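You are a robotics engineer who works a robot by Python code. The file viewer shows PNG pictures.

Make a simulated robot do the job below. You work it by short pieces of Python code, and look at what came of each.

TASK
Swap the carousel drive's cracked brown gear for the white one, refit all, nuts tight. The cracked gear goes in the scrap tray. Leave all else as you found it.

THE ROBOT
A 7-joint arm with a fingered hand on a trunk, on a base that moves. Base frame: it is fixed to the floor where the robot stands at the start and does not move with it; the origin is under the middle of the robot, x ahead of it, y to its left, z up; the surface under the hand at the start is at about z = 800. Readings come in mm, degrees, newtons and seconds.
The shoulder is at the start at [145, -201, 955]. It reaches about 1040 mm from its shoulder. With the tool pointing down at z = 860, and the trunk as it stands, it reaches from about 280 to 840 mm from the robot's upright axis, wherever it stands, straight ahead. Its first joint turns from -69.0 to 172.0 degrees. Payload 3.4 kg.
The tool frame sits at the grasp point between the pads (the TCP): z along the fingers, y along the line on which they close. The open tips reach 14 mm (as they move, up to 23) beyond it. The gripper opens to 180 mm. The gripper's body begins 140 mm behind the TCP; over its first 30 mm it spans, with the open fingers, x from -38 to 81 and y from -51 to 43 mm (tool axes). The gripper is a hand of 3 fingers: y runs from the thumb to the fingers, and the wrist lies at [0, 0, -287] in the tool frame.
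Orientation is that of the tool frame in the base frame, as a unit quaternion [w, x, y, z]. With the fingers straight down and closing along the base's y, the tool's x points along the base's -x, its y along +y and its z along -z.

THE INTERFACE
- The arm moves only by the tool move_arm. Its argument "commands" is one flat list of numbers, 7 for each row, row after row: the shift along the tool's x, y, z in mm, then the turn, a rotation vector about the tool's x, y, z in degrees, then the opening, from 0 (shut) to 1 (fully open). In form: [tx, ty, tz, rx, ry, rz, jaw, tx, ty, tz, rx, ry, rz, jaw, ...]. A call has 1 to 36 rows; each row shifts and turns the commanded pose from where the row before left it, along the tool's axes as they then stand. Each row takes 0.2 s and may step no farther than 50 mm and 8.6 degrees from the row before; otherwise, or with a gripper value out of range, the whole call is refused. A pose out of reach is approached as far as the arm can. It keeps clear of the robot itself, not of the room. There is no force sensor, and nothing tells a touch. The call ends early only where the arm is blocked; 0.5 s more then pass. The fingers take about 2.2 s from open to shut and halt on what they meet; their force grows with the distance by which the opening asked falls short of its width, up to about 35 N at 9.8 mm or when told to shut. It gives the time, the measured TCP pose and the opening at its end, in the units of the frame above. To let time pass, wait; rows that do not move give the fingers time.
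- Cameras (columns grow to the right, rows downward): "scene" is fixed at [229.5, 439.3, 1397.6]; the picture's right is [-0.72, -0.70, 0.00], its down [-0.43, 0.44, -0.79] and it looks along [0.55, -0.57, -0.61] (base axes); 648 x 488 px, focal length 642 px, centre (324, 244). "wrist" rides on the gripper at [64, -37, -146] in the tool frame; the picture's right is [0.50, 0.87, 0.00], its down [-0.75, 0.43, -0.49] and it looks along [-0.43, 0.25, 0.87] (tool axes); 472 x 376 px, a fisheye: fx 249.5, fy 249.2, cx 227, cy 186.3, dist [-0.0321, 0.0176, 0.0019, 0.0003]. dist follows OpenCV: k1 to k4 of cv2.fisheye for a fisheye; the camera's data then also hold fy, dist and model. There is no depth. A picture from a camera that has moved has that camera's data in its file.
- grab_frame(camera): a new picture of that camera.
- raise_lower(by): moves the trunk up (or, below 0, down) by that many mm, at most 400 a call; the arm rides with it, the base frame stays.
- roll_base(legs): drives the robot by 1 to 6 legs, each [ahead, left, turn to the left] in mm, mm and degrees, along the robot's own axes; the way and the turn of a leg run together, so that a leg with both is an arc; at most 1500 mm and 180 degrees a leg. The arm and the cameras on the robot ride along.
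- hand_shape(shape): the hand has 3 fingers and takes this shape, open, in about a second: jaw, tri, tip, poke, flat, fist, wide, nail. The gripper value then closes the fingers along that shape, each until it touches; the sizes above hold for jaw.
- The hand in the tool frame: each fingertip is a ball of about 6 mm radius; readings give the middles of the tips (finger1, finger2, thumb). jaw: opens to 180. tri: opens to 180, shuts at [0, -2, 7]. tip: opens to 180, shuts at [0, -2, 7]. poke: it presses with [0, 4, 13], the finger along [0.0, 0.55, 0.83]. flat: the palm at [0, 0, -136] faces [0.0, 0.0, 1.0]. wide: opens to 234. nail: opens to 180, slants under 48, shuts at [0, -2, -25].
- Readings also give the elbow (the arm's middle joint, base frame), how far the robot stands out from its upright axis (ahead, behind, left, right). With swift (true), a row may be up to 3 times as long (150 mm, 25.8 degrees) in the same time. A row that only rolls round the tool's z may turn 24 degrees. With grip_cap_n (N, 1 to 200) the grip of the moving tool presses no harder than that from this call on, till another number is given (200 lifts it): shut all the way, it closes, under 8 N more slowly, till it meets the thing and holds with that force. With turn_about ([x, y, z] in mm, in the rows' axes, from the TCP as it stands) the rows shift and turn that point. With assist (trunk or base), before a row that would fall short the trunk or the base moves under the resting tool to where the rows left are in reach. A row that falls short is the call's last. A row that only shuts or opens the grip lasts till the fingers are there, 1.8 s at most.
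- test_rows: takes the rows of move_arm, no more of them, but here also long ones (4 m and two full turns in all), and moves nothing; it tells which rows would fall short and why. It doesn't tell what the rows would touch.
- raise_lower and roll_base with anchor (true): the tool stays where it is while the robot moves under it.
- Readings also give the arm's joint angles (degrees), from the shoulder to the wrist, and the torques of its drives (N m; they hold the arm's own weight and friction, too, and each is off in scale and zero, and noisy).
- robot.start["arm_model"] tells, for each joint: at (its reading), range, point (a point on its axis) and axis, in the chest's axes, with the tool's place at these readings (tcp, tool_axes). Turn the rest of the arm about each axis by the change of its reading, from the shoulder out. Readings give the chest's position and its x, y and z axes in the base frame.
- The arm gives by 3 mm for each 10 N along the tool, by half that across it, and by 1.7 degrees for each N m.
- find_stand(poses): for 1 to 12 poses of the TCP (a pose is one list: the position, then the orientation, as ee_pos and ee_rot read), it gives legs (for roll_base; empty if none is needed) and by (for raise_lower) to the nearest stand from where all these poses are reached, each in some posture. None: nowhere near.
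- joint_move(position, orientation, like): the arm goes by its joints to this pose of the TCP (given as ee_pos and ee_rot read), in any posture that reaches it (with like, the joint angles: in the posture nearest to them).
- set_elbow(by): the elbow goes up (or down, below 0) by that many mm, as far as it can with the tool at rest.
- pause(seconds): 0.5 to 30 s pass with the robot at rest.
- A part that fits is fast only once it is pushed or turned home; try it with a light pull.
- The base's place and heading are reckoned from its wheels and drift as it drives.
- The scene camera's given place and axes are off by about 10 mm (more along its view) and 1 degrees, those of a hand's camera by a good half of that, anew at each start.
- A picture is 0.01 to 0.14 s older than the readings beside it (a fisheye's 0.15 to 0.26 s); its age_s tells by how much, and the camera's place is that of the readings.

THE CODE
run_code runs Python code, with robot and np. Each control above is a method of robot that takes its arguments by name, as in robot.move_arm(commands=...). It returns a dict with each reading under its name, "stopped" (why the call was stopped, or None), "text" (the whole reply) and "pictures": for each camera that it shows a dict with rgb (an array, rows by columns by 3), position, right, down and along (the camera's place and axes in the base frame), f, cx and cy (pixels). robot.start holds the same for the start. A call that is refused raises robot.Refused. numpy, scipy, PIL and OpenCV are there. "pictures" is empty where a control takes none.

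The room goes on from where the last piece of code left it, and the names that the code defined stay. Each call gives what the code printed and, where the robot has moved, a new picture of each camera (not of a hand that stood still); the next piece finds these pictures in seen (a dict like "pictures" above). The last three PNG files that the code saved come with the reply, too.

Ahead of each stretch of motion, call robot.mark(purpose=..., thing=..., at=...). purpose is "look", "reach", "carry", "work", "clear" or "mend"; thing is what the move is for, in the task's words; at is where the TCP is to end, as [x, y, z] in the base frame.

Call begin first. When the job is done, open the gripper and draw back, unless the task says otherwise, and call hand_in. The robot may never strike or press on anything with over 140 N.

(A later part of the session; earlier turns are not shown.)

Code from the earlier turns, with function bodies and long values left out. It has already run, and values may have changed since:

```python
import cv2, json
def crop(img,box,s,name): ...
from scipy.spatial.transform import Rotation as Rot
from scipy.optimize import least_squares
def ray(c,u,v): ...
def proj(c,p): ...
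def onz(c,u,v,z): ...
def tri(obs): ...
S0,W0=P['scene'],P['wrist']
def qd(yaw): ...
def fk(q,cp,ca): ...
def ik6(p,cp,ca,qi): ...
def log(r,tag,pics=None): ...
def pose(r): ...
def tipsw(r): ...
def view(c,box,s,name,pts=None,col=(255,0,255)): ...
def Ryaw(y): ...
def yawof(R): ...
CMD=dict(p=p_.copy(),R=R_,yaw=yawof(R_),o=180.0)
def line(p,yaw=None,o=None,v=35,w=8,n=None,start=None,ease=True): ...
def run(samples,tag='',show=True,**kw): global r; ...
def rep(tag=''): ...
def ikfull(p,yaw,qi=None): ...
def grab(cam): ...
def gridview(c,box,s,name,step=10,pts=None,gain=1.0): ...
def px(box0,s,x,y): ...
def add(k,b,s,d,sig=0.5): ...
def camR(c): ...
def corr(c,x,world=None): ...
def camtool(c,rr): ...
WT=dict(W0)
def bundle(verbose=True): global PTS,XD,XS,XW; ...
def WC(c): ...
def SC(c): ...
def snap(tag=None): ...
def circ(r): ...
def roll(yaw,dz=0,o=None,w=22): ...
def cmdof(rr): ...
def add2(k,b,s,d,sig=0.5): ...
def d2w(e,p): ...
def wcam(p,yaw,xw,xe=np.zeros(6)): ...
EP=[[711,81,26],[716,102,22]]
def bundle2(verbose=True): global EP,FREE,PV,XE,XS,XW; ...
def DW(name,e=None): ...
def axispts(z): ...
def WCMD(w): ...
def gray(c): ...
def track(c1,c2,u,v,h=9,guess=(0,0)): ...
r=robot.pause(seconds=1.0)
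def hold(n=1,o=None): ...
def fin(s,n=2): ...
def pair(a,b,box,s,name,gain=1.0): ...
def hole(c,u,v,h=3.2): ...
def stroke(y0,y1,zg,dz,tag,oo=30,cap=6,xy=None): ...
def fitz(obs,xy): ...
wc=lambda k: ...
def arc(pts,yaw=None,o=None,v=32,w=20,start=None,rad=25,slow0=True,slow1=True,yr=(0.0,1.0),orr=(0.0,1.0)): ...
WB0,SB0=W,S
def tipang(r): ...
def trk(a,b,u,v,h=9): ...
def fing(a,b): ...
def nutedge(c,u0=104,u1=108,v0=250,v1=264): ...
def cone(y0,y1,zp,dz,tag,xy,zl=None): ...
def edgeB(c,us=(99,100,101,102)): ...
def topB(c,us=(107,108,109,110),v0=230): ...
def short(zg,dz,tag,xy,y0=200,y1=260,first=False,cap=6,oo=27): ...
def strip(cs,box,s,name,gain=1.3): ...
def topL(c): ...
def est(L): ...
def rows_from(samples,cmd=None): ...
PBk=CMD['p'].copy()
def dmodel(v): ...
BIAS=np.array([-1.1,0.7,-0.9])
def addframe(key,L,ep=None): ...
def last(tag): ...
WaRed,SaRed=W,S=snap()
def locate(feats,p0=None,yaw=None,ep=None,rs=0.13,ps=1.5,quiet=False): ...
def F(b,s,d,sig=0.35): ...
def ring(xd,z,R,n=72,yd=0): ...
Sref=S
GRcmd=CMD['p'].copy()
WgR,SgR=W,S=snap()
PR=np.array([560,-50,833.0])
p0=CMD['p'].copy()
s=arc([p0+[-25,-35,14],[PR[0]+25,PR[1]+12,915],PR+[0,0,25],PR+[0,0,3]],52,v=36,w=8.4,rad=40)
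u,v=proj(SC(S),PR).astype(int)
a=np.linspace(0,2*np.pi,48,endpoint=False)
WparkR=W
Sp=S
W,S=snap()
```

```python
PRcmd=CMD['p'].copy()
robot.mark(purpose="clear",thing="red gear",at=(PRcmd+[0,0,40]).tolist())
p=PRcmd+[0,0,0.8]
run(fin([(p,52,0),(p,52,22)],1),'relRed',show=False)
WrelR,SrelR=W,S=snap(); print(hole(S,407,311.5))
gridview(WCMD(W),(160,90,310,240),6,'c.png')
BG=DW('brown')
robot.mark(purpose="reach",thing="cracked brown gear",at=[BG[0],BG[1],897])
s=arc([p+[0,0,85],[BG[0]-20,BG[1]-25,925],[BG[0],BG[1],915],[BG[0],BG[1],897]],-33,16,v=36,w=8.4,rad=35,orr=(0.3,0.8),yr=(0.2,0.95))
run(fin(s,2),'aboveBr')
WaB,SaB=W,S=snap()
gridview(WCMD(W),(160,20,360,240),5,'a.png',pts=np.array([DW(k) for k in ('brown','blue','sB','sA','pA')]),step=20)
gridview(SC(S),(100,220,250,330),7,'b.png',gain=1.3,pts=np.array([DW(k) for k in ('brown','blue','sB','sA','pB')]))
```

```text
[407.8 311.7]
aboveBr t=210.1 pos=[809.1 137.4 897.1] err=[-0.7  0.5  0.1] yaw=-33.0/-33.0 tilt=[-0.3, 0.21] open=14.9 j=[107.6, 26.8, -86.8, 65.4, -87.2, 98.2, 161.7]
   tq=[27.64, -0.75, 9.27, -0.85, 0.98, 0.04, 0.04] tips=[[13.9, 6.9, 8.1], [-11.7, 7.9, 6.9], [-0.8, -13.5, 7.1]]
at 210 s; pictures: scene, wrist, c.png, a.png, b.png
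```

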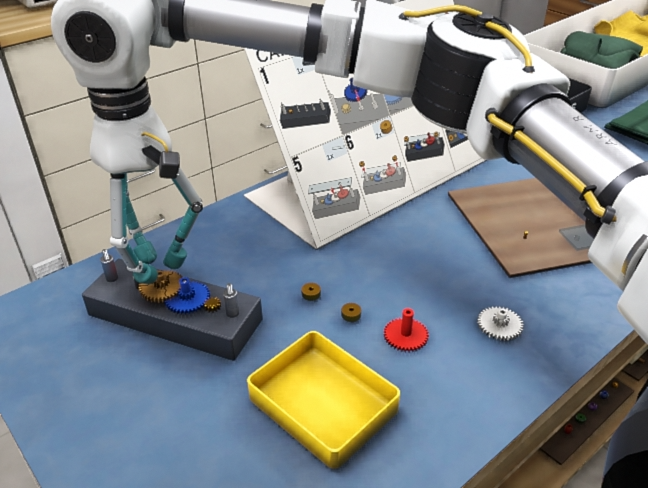

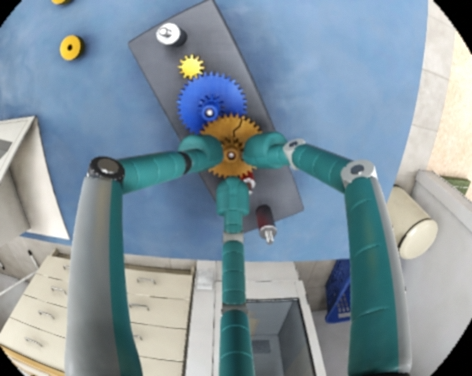

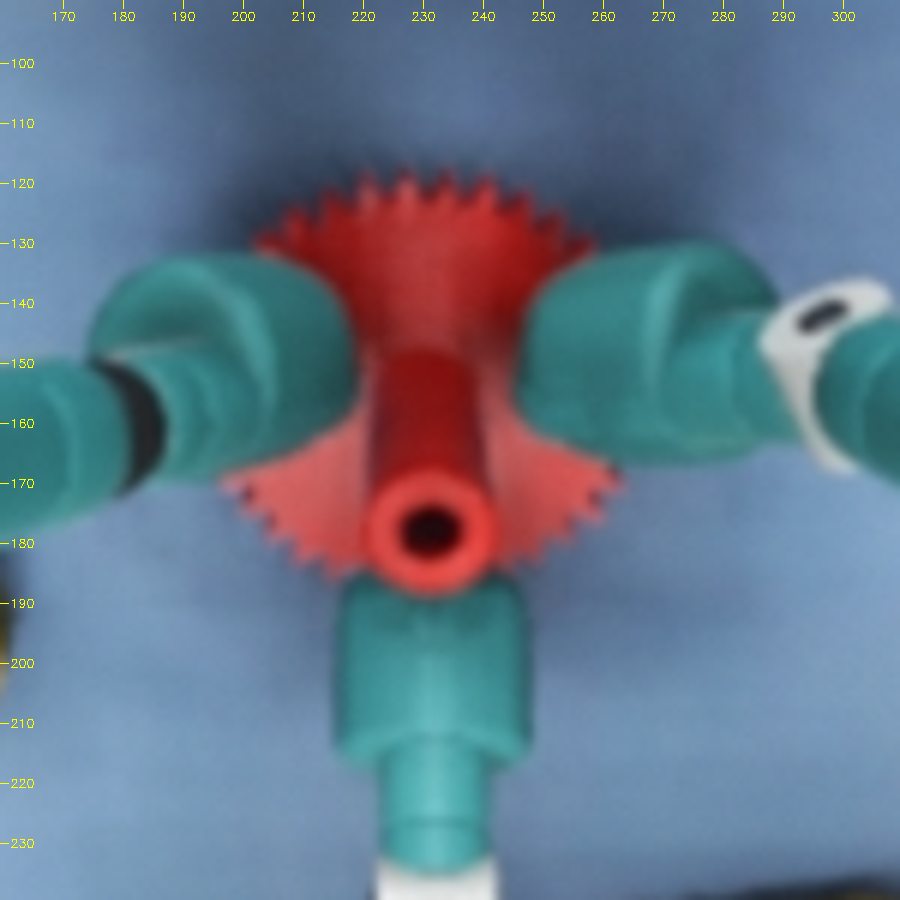

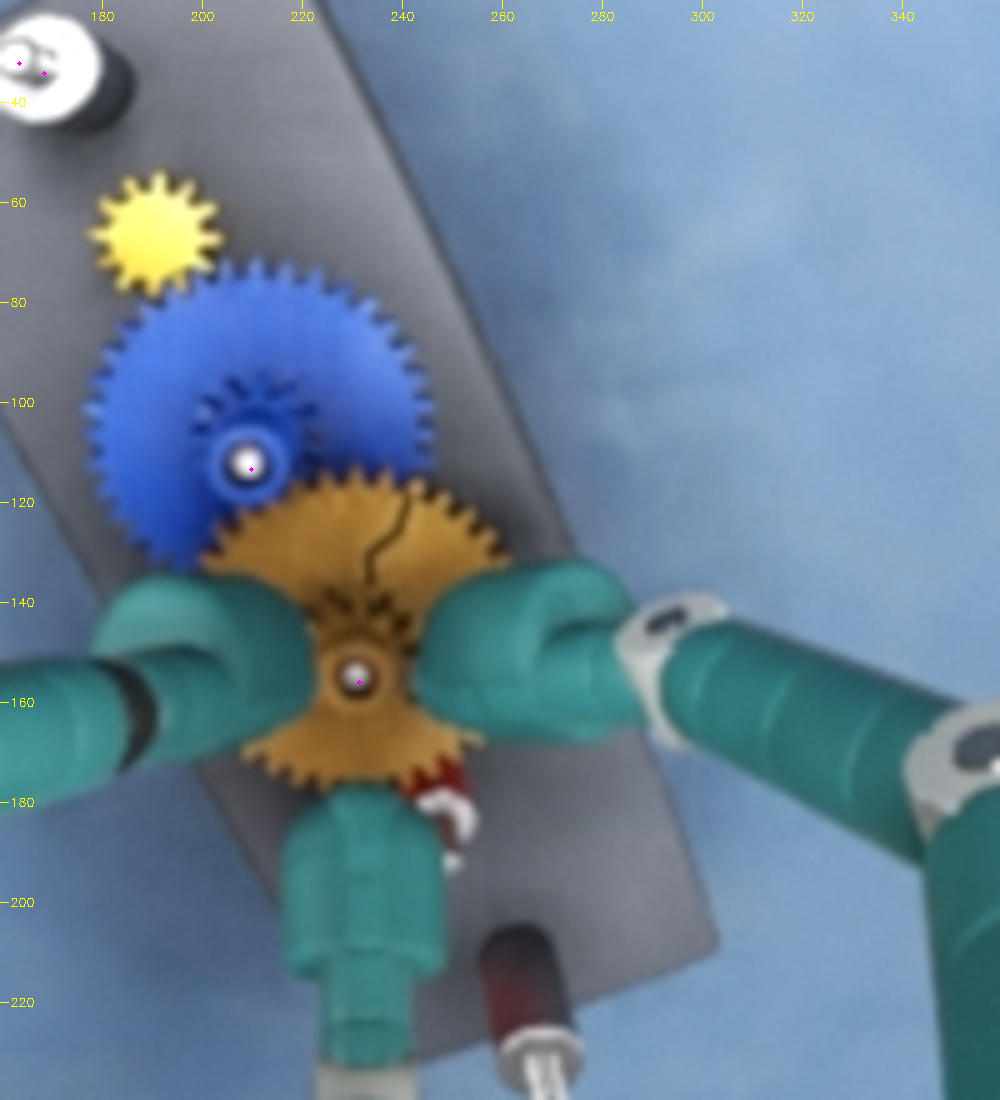

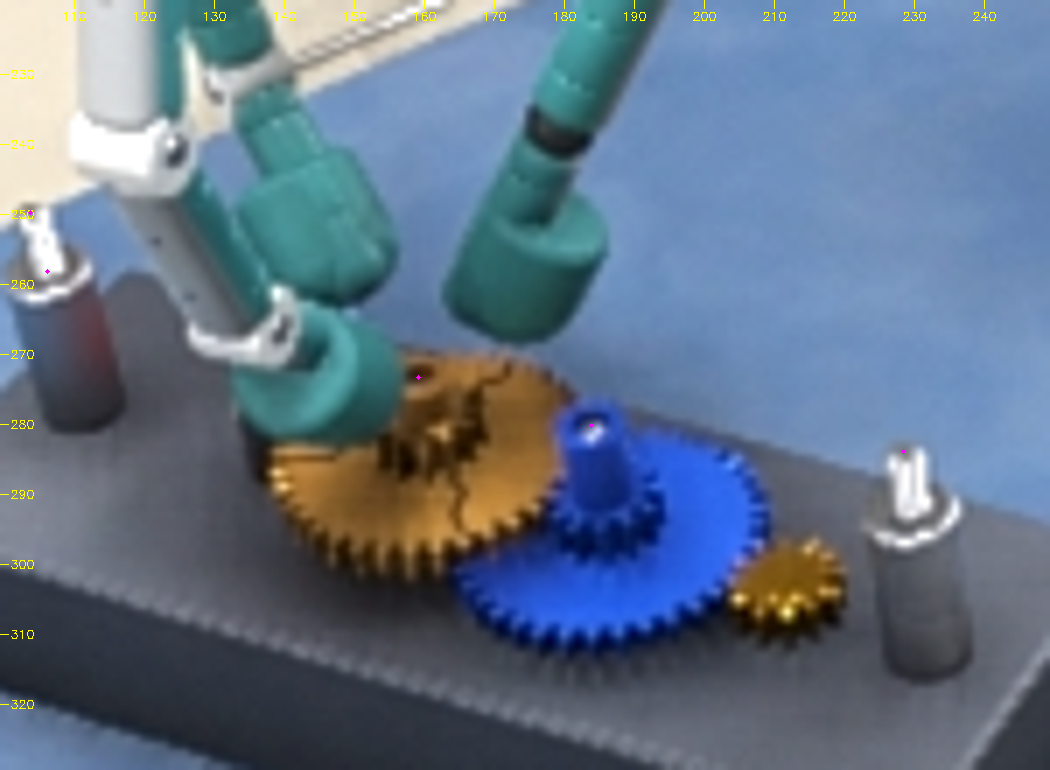

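```python
x=locate({**F((160,20),5,dict(brown=(357,677),blue=(247,463))),**F((160,20),5,dict(pA=(44,67),bfp=(720,946),pB=(543,1064)),0.7)})
from scipy.ndimage import map_coordinates
def camof(w,x=np.zeros(6),p=None,yaw=None):
    c=wcam(CMD['p'] if p is None else p,CMD['yaw'] if yaw is None else yaw,XW,x); c['rgb']=w['rgb']; return c
def phase(c,cen,R,N,a0,a1,fn):
    """azimuth (base frame, deg) of a tooth's middle, modulo the pitch; fn maps rgb to a value that is high on the tooth"""
    a=np.radians(np.linspace(a0,a1,400)); out=0
    for Rr in (R-0.5,R,R+0.5):
        P_=np.c_[cen[0]+Rr*np.cos(a),cen[1]+Rr*np.sin(a),np.full(len(a),cen[2])]; uv=proj(c,P_)
        im=fn(np.asarray(c['rgb'],float)); v=map_coordinates(im,[uv[:,1],uv[:,0]],order=1); w=np.hanning(len(a)); v=v-np.polyval(np.polyfit(a,v,2),a)
        out=out+np.sum(w*v*np.exp(1j*N*a))/w.sum()
    return round(float(np.degrees(np.angle(out))/N%(360/N)),2),round(float(abs(out)/3),1)
cB=camof(WaB,x)
fb=lambda im: im[...,0]-im[...,2]; fl=lambda im: im[...,2]-im[...,0]; fr=lambda im: im[...,0]-im[...,1]; fg=lambda im: im.mean(2)
print('brown',phase(cB,DW([100,0,852]),27,36,125,185,fb),phase(cB,DW([100,0,852]),27,36,125,185,lambda im:im[...,0]),phase(cB,DW([100,0,852]),27,36,305,375,fb))
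print('blue',phase(cB,DW([64,0,844.5]),27,36,95,175,fl),phase(cB,DW([64,0,844.5]),27,36,230,300,fl))
print('blue pinion',phase(cB,DW([64,0,852]),9.3,12,130,270,lambda im:im[...,2]))
print('brown pinion',phase(cB,DW([100,0,860]),9.3,12,120,240,lambda im:im[...,0]))
xr=np.array([0.58,1.26,0.35,0.02,0.01,-0.02]); LR=last('aboveRed')['cmd']; cR=camof(WaRed,xr,LR['p'],LR['yaw'])
print('earlier: brown',phase(cR,DW([100,0,852]),27,36,230,330,lambda im:im[...,0]),'red',phase(cR,DW([136,0,860]),27,36,245,320,lambda im:im[...,0]),'blue pinion',phase(cR,DW([64,0,852]),9.3,12,230,340,lambda im:im[...,2]),'blue',phase(cR,DW([64,0,844.5]),27,36,240,320,lambda im:im[...,2]))
print('line of centres',EP[-1][2],EP[-1][2]+180)
```

```text
locate off [0.88, 0.36, 0.05, 0.01, -0.0, 0.04] res [-0.1, -0.0, 0.3, 0.0, -0.6, 0.1, 0.4, 0.9, -0.2, -0.8]
brown (6.63, 10.8) (6.25, 18.9) (7.31, 4.3)
blue (6.49, 8.9) (7.38, 8.0)
blue pinion (1.04, 8.4)
brown pinion (24.44, 2.5)
earlier: brown (5.88, 22.6) red (6.56, 8.9) blue pinion (13.55, 19.4) blue (5.07, 20.9)
line of centres 22.061570530328098 202.06157053032808
at 210 s; pictures: none, as the robot has not moved
```

```python
GB=np.array([BG[0]-0.7,BG[1]-0.3,875.6])
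robot.mark(purpose="reach",thing="cracked brown gear",at=GB.tolist())
s=line(GB,-33,15,n=5); run(s+[s[-1],(GB,-33,0),(GB,-33,0)],'gripBr',grip_cap_n=6); print(circ(r)); GBcmd=CMD['p'].copy()
WgBr,SgBr=W,S=snap()
gridview(WCMD(W),(140,10,340,260),4.5,'a.png',pts=np.array([DW(k) for k in ('brown','blue','sB','sA','pA')]),step=20)
gridview(SC(S),(100,220,250,330),7,'b.png',gain=1.3,pts=np.array([DW(k) for k in ('brown','blue','sB','sA','pB')]))
```

```text
gripBr t=212.4 pos=[807.5 137.4 877.5] err=[-1.6  0.8  1.9] yaw=-33.0/-33.0 tilt=[-0.15, 0.28] open=10.1 j=[106.0, 27.4, -87.1, 66.4, -87.9, 96.5, 162.0]
   tq=[26.34, 0.11, 8.14, -0.48, 0.67, -0.01, 0.0] tips=[[8.9, 4.4, 7.3], [-10.3, 5.5, 7.0], [0.2, -9.4, 5.6]]
(array([-0.9,  1. , 10.4]), array([1.3, 0.3, 0. ]))
at 212 s; pictures: scene, wrist, a.png, b.png
```

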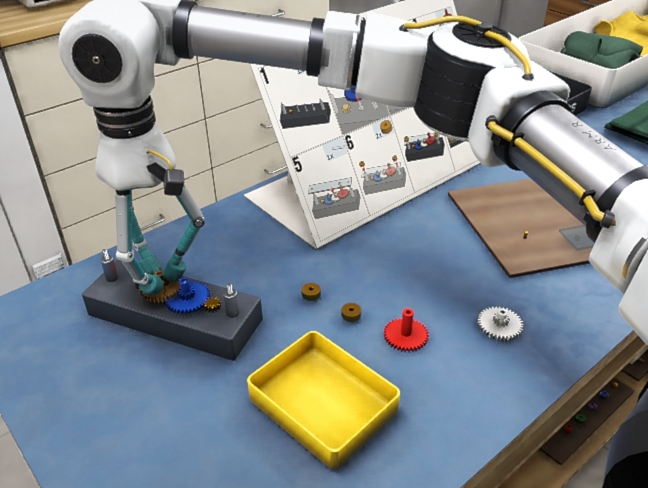

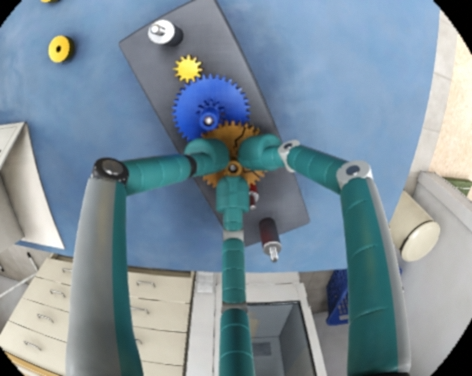

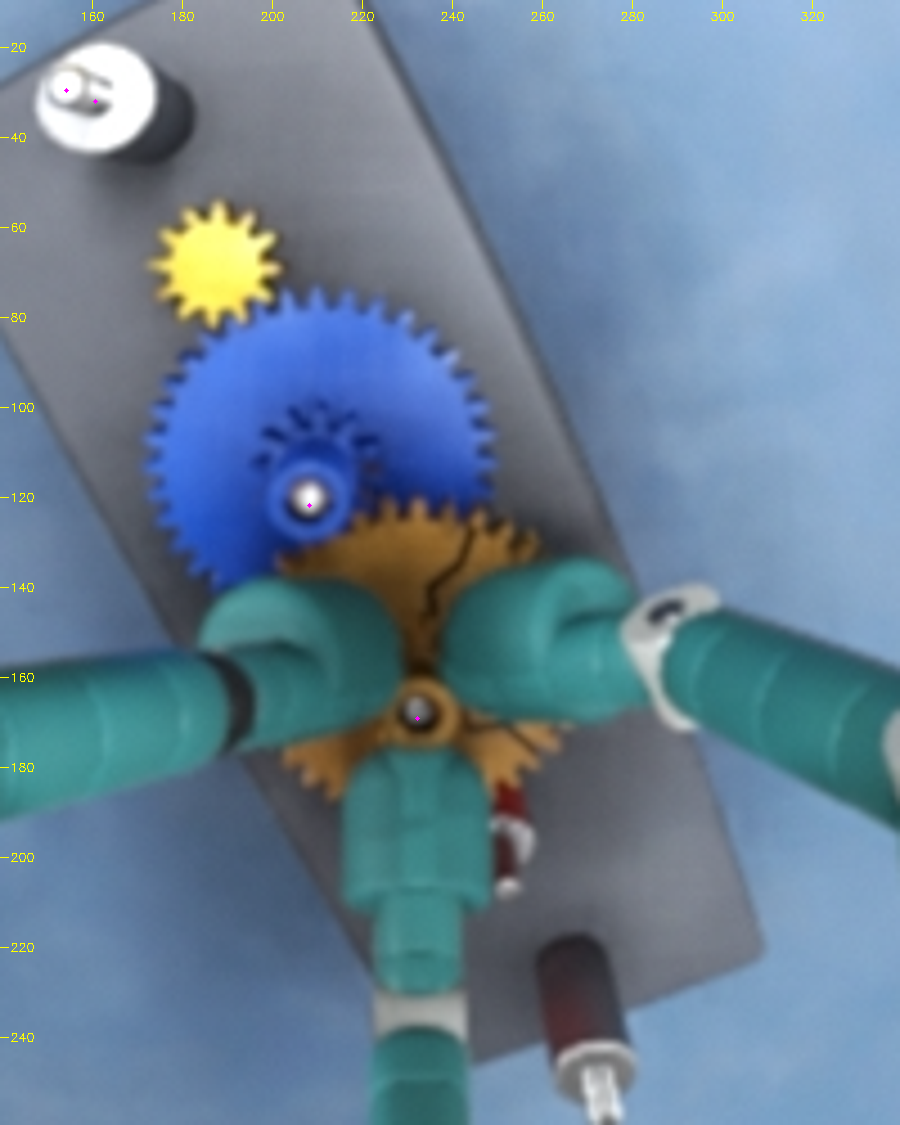

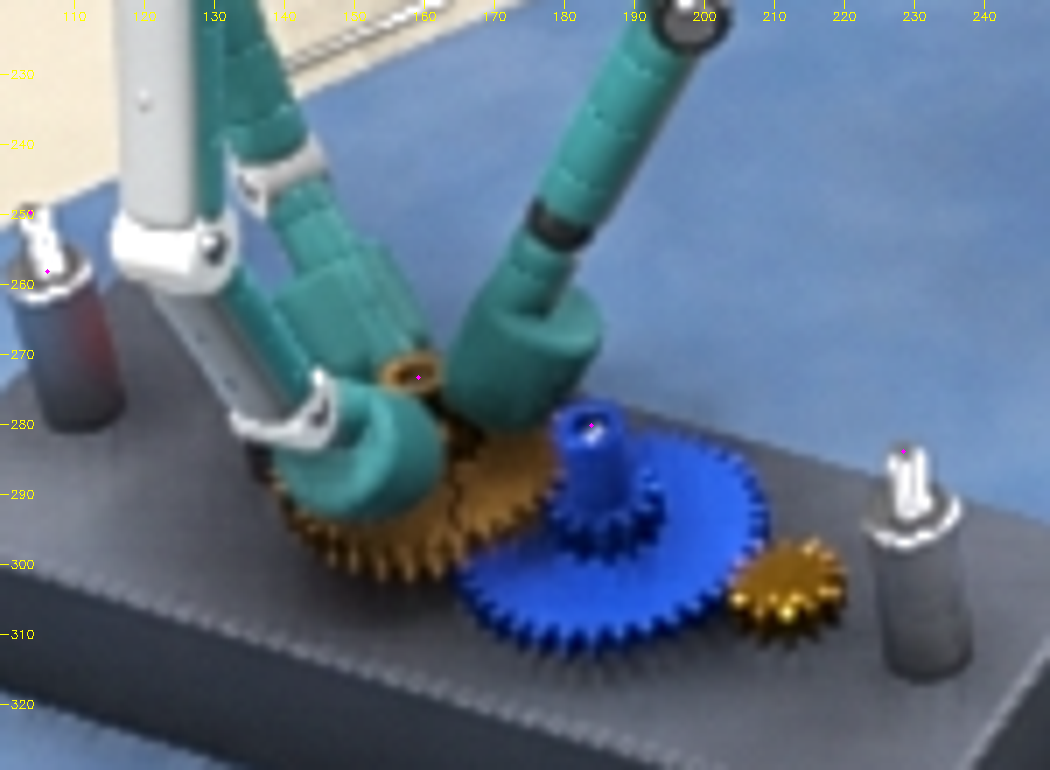

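```python
xg=locate({**F((140,10),4.5,dict(brown=(417,711),blue=(310,498))),**F((140,10),4.5,dict(pA=(96,97),sA=(66,87),bfp=(767,950),pB=(597,1078)),0.7)})
robot.mark(purpose="carry",thing="cracked brown gear",at=(GBcmd+[0,0,10]).tolist())
run(fin(line(GBcmd+[0,0,10],n=4,ease=False),1),'liftBr'); print(circ(r))
WlB,SlB=W,S=snap()
pair(WgBr,W,(170,90,300,230),5,'a.png',1.2); pair(SgBr,S,(125,240,215,320),7.5,'b.png',1.3)
```

```text
locate off [0.74, -0.1, 0.7, -0.0, -0.01, -0.09] res [0.2, 0.0, -0.2, 0.1, -0.0, -0.1, 0.2, -0.3, -0.1, 1.4, -0.0, -1.3]
liftBr t=213.4 pos=[808.1 137.6 884. ] err=[-1.   1.  -1.6] yaw=-33.0/-33.0 tilt=[-0.3, 0.21] open=8.3 j=[106.5, 27.3, -86.9, 66.3, -87.7, 97.2, 162.0]
   tq=[29.73, -0.69, 10.23, -0.72, 1.13, 0.1, 0.04] tips=[[7.8, 5.4, 7.0], [-10.9, 5.2, 7.4], [-0.1, -9.0, 6.7]]
(array([-1.5,  1.1, 10.2]), array([1.9, 0.1, 0. ]))
at 213 s; pictures: scene, wrist, a.png, b.png
```

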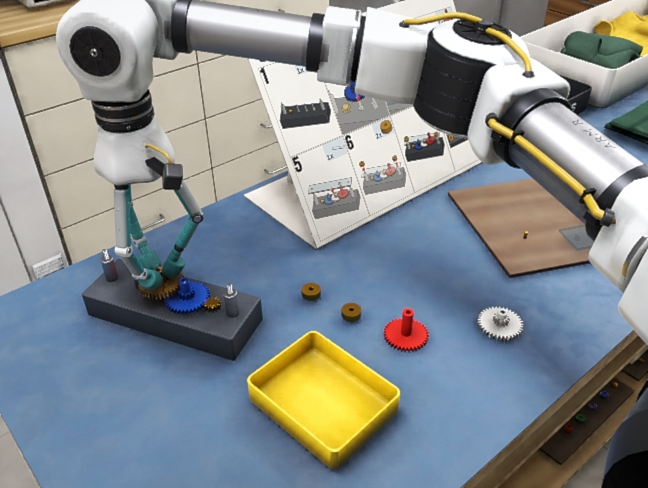

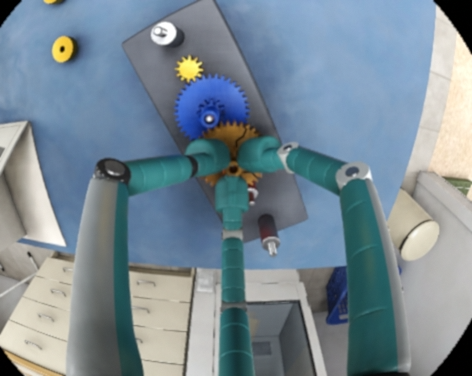

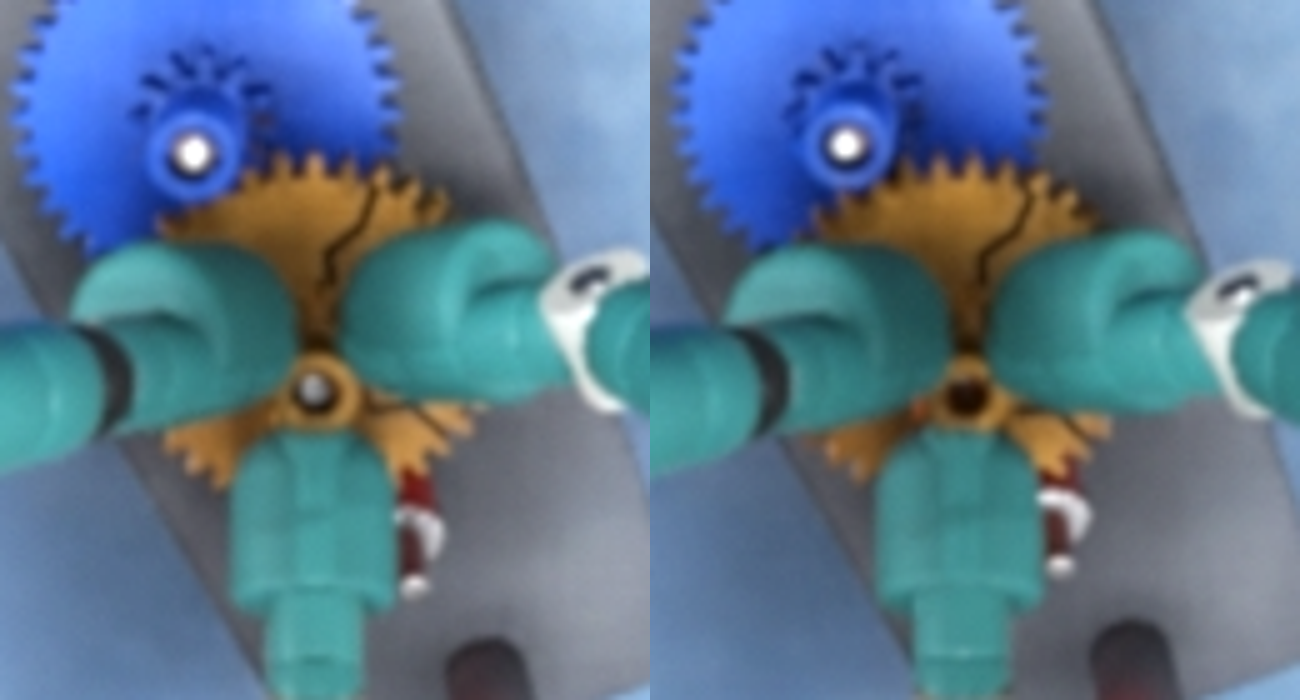

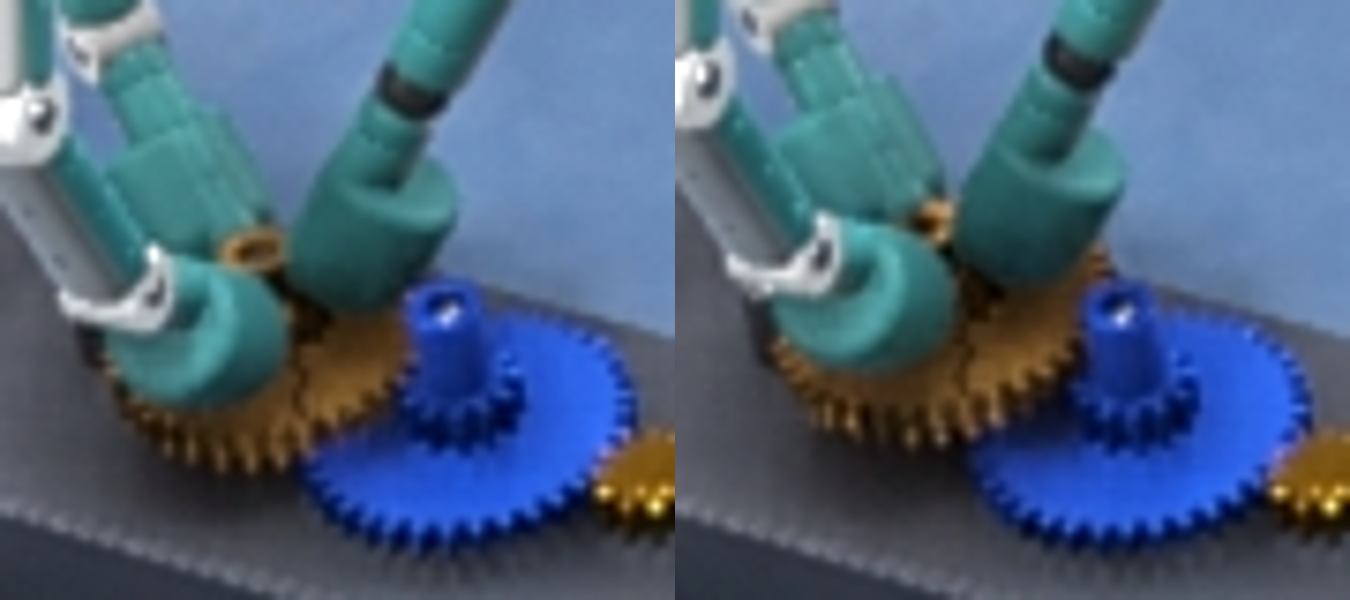

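```python
robot.mark(purpose="carry",thing="cracked brown gear",at=(GBcmd+[0.6,0,32]).tolist())
run(fin(line(GBcmd+[0.6,0,32],n=8,ease=False),1),'liftBr2'); print(circ(r))
WlB2,SlB2=W,S=snap()
pair(WlB,W,(170,90,300,230),5,'a.png',1.2); pair(SlB,S,(125,225,215,315),7.5,'b.png',1.3)
print('drive',trk(SB0,S,233,345),trk(Sref,S,184,281,6))
```

```text
liftBr2 t=215.7 pos=[809.1 137.6 906.6] err=[-0.6  1.  -1. ] yaw=-33.0/-33.0 tilt=[-0.3, 0.21] open=10.1 j=[108.2, 26.7, -86.4, 65.0, -87.0, 99.0, 161.5]
   tq=[28.26, -0.52, 9.27, -0.63, 0.93, 0.02, 0.02] tips=[[7.8, 5.4, 7.0], [-10.9, 5.2, 7.4], [0.1, -8.6, 5.8]]
(array([-1.5,  1.4, 10.1]), array([2. , 0.4, 0. ]))
drive [0.06, -0.2] [-35.99, -31.43]
at 216 s; pictures: scene, wrist, a.png, b.png
```

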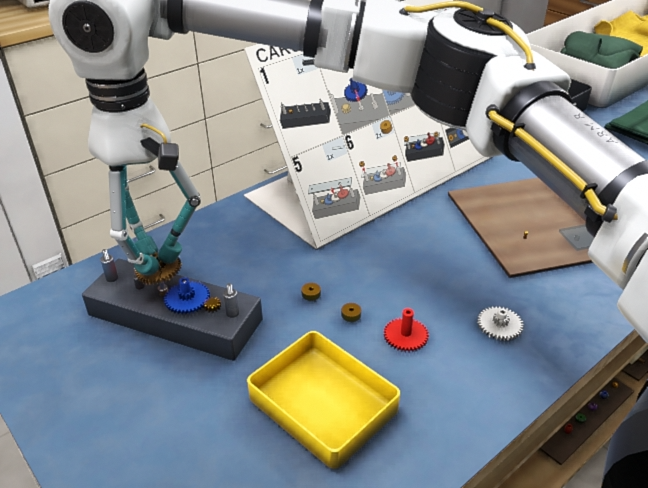

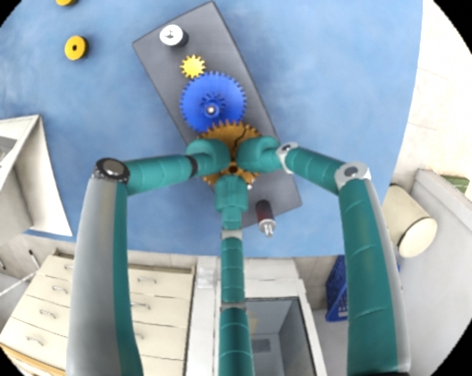

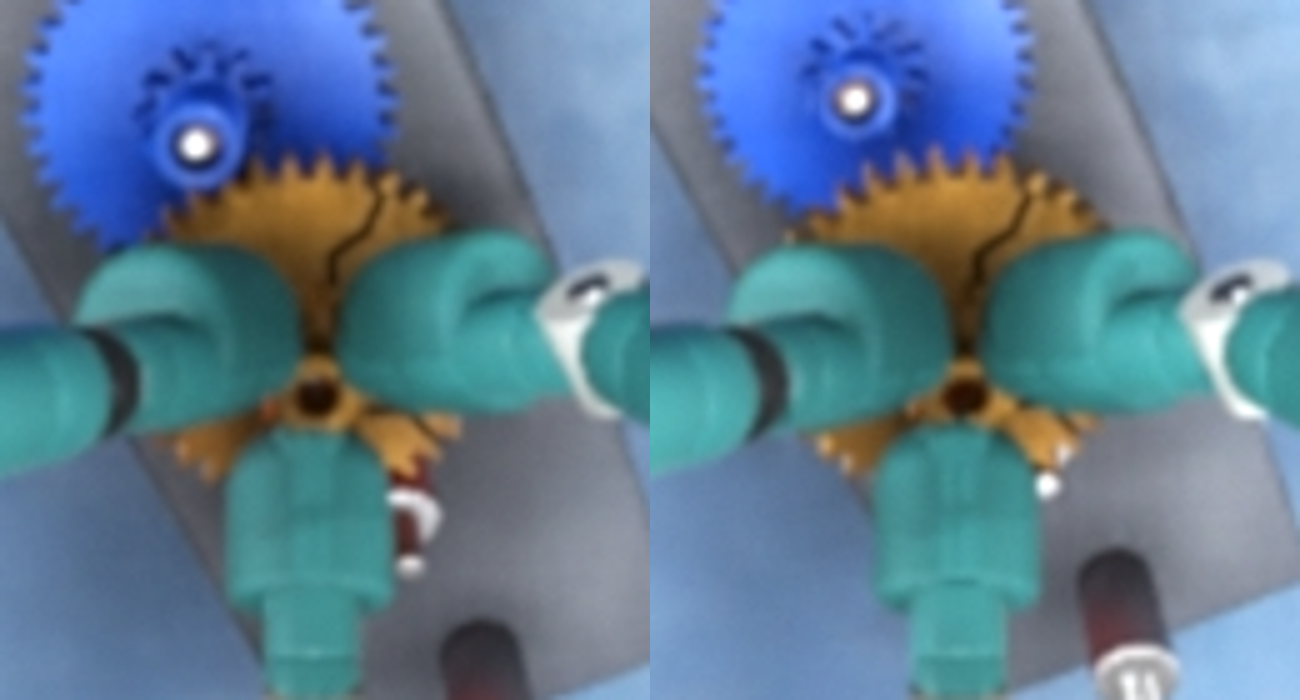

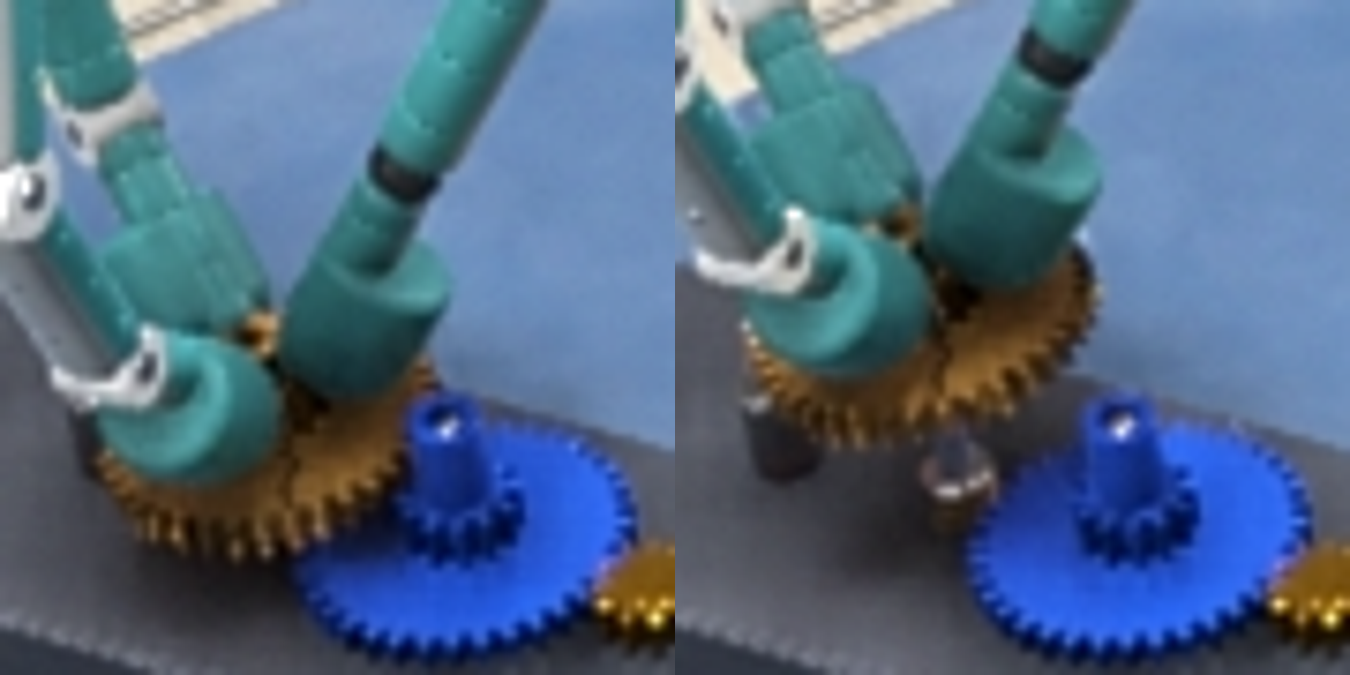

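```python
TR=np.array([558,102,831.0])
robot.mark(purpose="carry",thing="cracked brown gear",at=TR.tolist())
p0=CMD['p'].copy()
s=arc([p0+[-6,0,24],[TR[0]+40,TR[1]+4,925],TR+[0,0,45],TR+[0,0,2]],-5,v=30,w=8.4,rad=40)
run(fin(s,1),'tray'); print(circ(r))
W,S=snap()
pair(WlB2,W,(170,90,300,230),5,'a.png',1.0)
gridview(SC(S),(240,300,410,470),6,'b.png')
```

```text
tray t=219.7 pos=[556.  102.2 832.9] err=[-2.   0.3 -0.1] yaw=-5.2/-5.0 tilt=[-0.22, 0.24] open=10.5 j=[102.7, 51.0, -86.5, 121.1, -86.7, 93.6, 165.0]
   tq=[17.71, 0.28, 8.59, -0.78, 0.8, -0.13, -0.02] tips=[[6.7, 4.0, 5.5], [-11.2, 4.1, 6.9], [0.0, -9.5, 6.0]]
(array([-2.3,  0. ,  9.8]), array([ 2.3, -0.2,  0. ]))
at 220 s; pictures: scene, wrist, a.png, b.png
```

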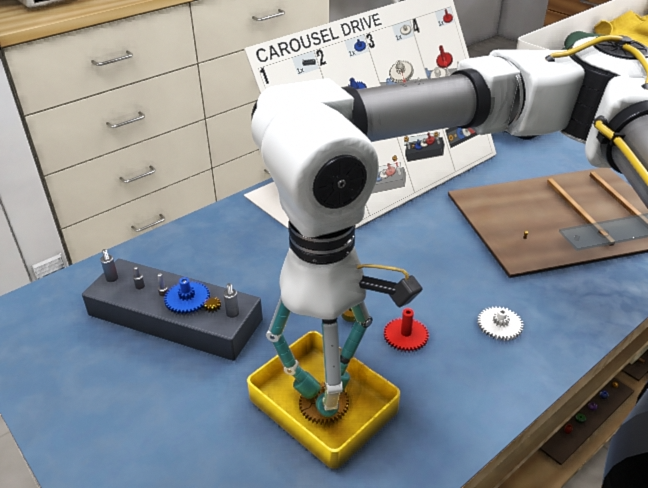

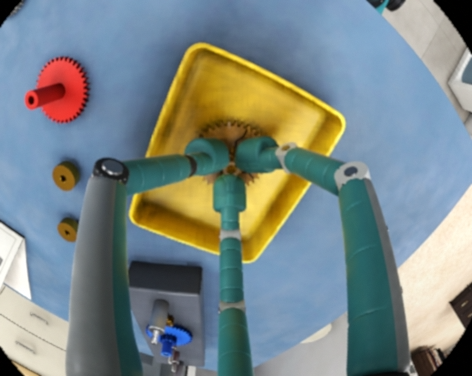

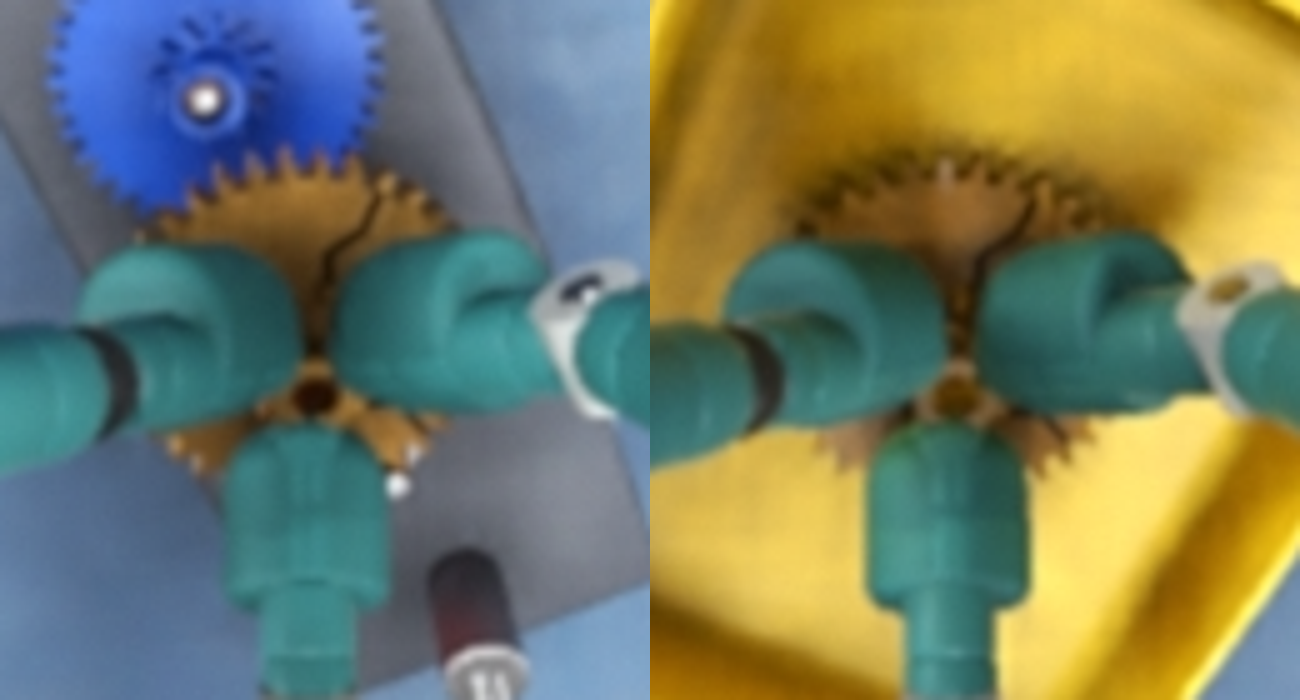

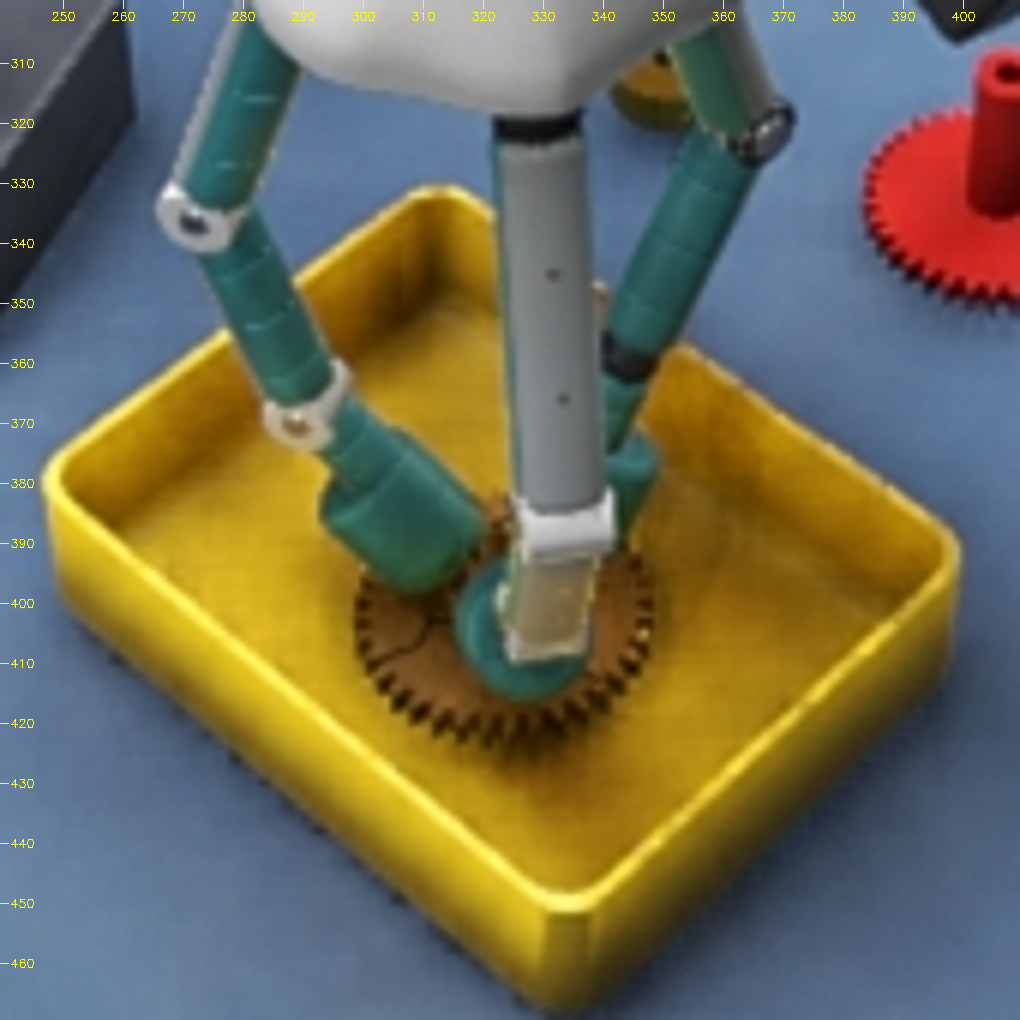

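```python
Lp=last('parkRed'); cp_=wcam(est(Lp).mean(0)-BIAS,52,XW)
WG,e_=tri([(cp_,327.5,11.8),(SC(S0),*px((440,150),5,314,808))]); print('white hub top',WG,e_,onz(cp_,327.5,11.8,820),onz(SC(S0),*px((440,150),5,314,808),820))
WG=onz(cp_,327.5,11.8,820)
robot.mark(purpose="clear",thing="cracked brown gear",at=[558,102,880])
p=CMD['p']+[0,0,-2]
run([(p,-5,0),(p,-5,20)],'relBr',show=False)
robot.mark(purpose="reach",thing="white gear",at=[WG[0],WG[1],846])
s=arc([p+[0,0,62],[WG[0]-8,WG[1]+40,890],[WG[0],WG[1],865],[WG[0],WG[1],846]],0,15,v=36,w=8.4,rad=30)
run(fin(s,2),'aboveW')
WaW,SaW=W,S=snap()
gridview(WCMD(W),(170,95,300,215),8,'a.png',pts=WG)
u,v=proj(SC(S),WG).astype(int); gridview(SC(S),(u-50,v-50,u+50,v+45),9,'b.png',pts=WG)
```

```text
white hub top [ 484.3 -149.3  821.6] [0.1, 0.1] [ 483.7 -149.6  820. ] [ 485.  -151.1  820. ]
aboveW t=224.9 pos=[ 482.1 -148.2  846.4] err=[-1.6  1.4  0.4] yaw=0.1/-0.0 tilt=[-0.11, -0.11] open=15.3 j=[100.4, 96.0, -80.8, 125.1, -85.4, 96.9, 119.0]
   tq=[6.5, 0.99, 8.44, -0.9, 0.95, -0.04, -0.04] tips=[[12.0, 7.2, 7.2], [-11.8, 7.8, 6.8], [-0.5, -14.1, 6.8]]
at 225 s; pictures: scene, wrist, a.png, b.png
```

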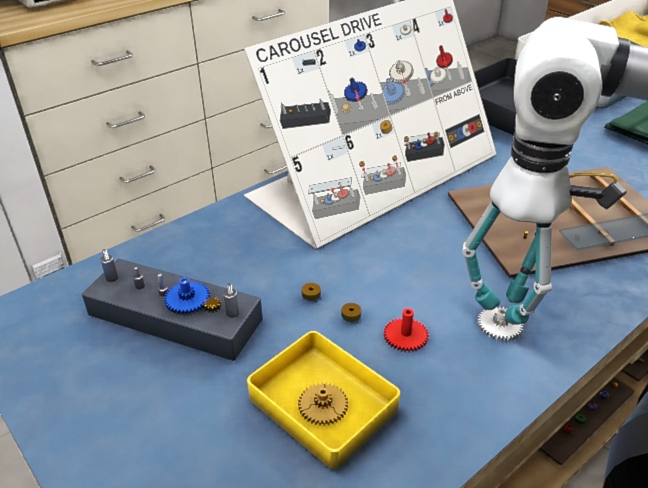

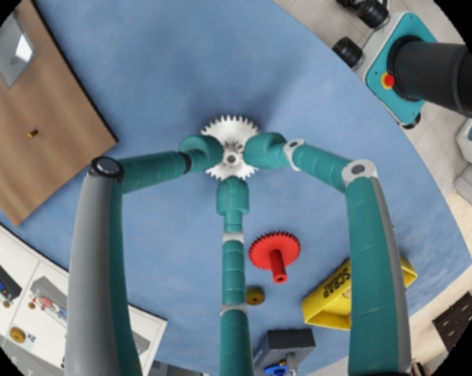

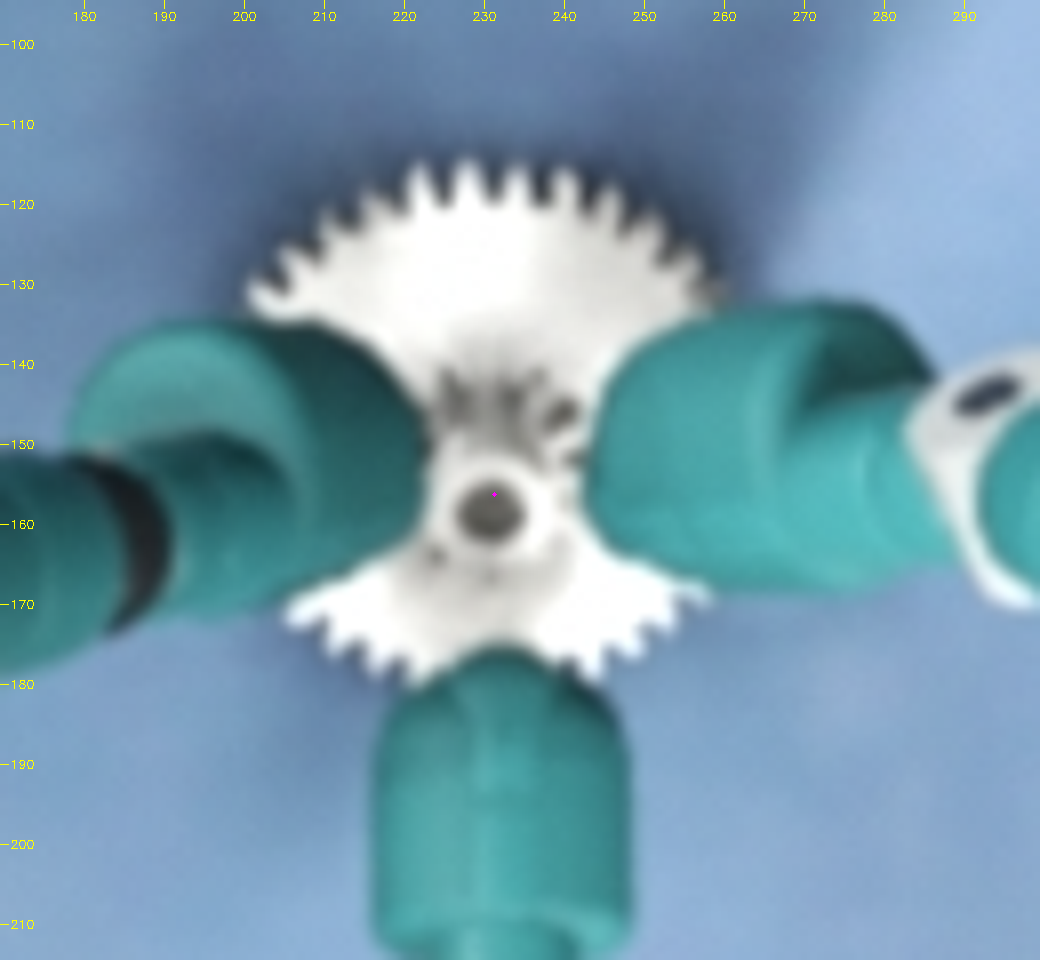

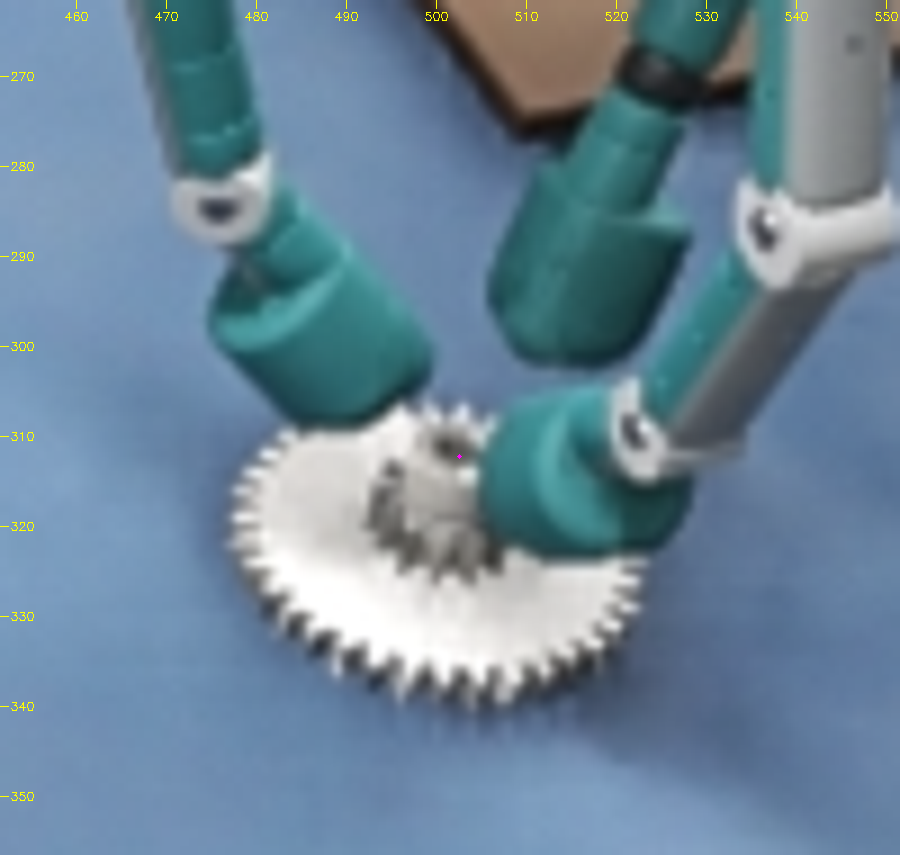

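```python
from scipy.ndimage import gaussian_filter
CT=corr(WT,XW)
def gear_outline(N=36,m=1.5,ph=0.0):
    rp=N*m/2; rb=rp*np.cos(np.radians(20)); inv=lambda r:(lambda a:np.tan(a)-a)(np.arccos(np.clip(rb/r,0,1)))
    rs=np.array([rp-1.25*m,rp-0.6*m,rp,rp+0.5*m,rp+m]); half=(np.pi*m/2-0.2)/2/rp+inv(rp)-inv(np.maximum(rs,rb))
    A=np.r_[-half,half[::-1]]; Rr=np.r_[rs,rs[::-1]]
    a=(np.radians(ph)+2*np.pi*np.arange(N)[:,None]/N+A).ravel(); rr=np.tile(Rr,N); return np.c_[rr*np.cos(a),rr*np.sin(a),np.zeros(len(a))]
def gpose(g): return np.array(g[:3]),Rot.from_rotvec(np.radians([g[3],g[4],0]))
def render_gear(g,box,S_=6,blur=0.8):
    c,R=gpose(g); uv=proj(CT,R.apply(gear_outline(ph=g[5]))+c)
    im=np.zeros(((box[3]-box[1])*S_,(box[2]-box[0])*S_),np.uint8)
    cv2.fillPoly(im,[np.round(((uv-[box[0],box[1]]+0.5)*S_-0.5)*16).astype(np.int32)],255,cv2.LINE_AA,4)
    return gaussian_filter(cv2.resize(im.astype(np.float32)/255,(box[2]-box[0],box[3]-box[1]),interpolation=cv2.INTER_AREA),blur)
def fit_gear(w,g0,hubuv,hh,val,free=(0,1,2,5),prior=None,name='a.png',box=(180,100,285,200),sig_h=0.25):
    """g: disc-top centre in the tool frame, tilt x, tilt y, tooth angle in the tool frame"""
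    im=np.asarray(w['rgb'],float)[box[1]:box[3],box[0]:box[2]]
    teal=((im[...,1]-im[...,0])>22)&((im[...,1]-im[...,2])>-14); teal=cv2.dilate(cv2.morphologyEx(teal.astype(np.uint8),cv2.MORPH_CLOSE,np.ones((3,3))),np.ones((5,5)))>0
    V=val(im); g=np.array(g0,float)
    for it in range(3):
        c,R=gpose(g); a=np.linspace(0,2*np.pi,120); band=np.zeros(V.shape,np.uint8)
        for rr,col in ((31,1),(23,0)): cv2.fillPoly(band,[np.round(proj(CT,R.apply(np.c_[rr*np.cos(a),rr*np.sin(a),0*a])+c)-box[:2]).astype(np.int32)],col)
        m=(band>0)&~teal; M0=render_gear(g,box)
        loc=lambda k: gaussian_filter(V*(m&k),6)/np.maximum(gaussian_filter((m&k)*1.0,6),1e-4)
        hi,lo=loc(M0>0.85),loc(M0<0.15); N_=np.clip((V-lo)/np.maximum(hi-lo,15),-0.2,1.2)
        def f(x):
            gg=g.copy(); gg[list(free)]=x; c,R=gpose(gg)
            res=[(render_gear(gg,box)-N_)[m]/0.35,(proj(CT,c+R.apply([0,0,-hh]))-hubuv)/sig_h]
            if prior: res.append([(gg[i]-v)/s for i,(v,s) in prior.items()])
            return np.concatenate(res)
        def jac(x):
            return np.array([(f(x+0.1*e)-f(x-0.1*e))/0.2 for e in np.eye(len(x))]).T
        if it==0:
            best=min(np.arange(0,10,1.0),key=lambda ph:np.sum((render_gear(np.r_[g[:5],ph],box)-N_)[m]**2)); g[5]=best
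        s=least_squares(f,g[list(free)],jac=jac,max_nfev=12); g[list(free)]=s.x
    c,R=gpose(g); ct=dict(CT); ct['rgb']=w['rgb']
    gridview(ct,box,9,name,pts=np.vstack([R.apply(gear_outline(ph=g[5]))[[i for i in range(360) if i%10 in (0,4,5,9)]]+c,c+R.apply([0,0,-hh])]))
    print('gear',g.round(2).tolist(),'rms',round(float(np.sqrt(np.mean(s.fun[:m.sum()]**2))*0.35),3),'hub res',(s.fun[m.sum():m.sum()+2]*sig_h).round(2).tolist()); return g
gW=fit_gear(WaW,[0,0,43,0,0,0],px((170,95),8,492,514),18,lambda im:im[...,0])
print('hub top, model frame',CMD['p']+Ryaw(0).apply(gW[:3]-[0,0,18]),'hand est',est(last('aboveW')).mean(0)-BIAS)
print('red hub',[onz(SC(S),407.8,311.7,z) for z in (838,840,842)],PRcmd)
# the same fit on the brown gear while it sat on its axle
gB=fit_gear(WaB,[0,0,45,0,0,0],px((160,20),5,357,677),18,lambda im:im[...,0]-0.5*im[...,2],name='b.png')
```

```text
gear [-0.92, 0.15, 41.18, 0.0, 0.0, 5.51] rms 0.087 hub res [-0.12, 0.08]
hub top, model frame [ 484.6 -149.4  822.8] hand est [ 483.4 -149.5  847.1]
red hub [array([560.8, -51.4, 838. ]), array([559.6, -49.6, 840. ]), array([558.4, -47.9, 842. ])] [560.1 -50.  830.7]
gear [0.13, -0.53, 44.47, 0.0, 0.0, 0.4] rms 0.132 hub res [-0.16, 0.66]
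at 225 s; pictures: a.png, b.png
```

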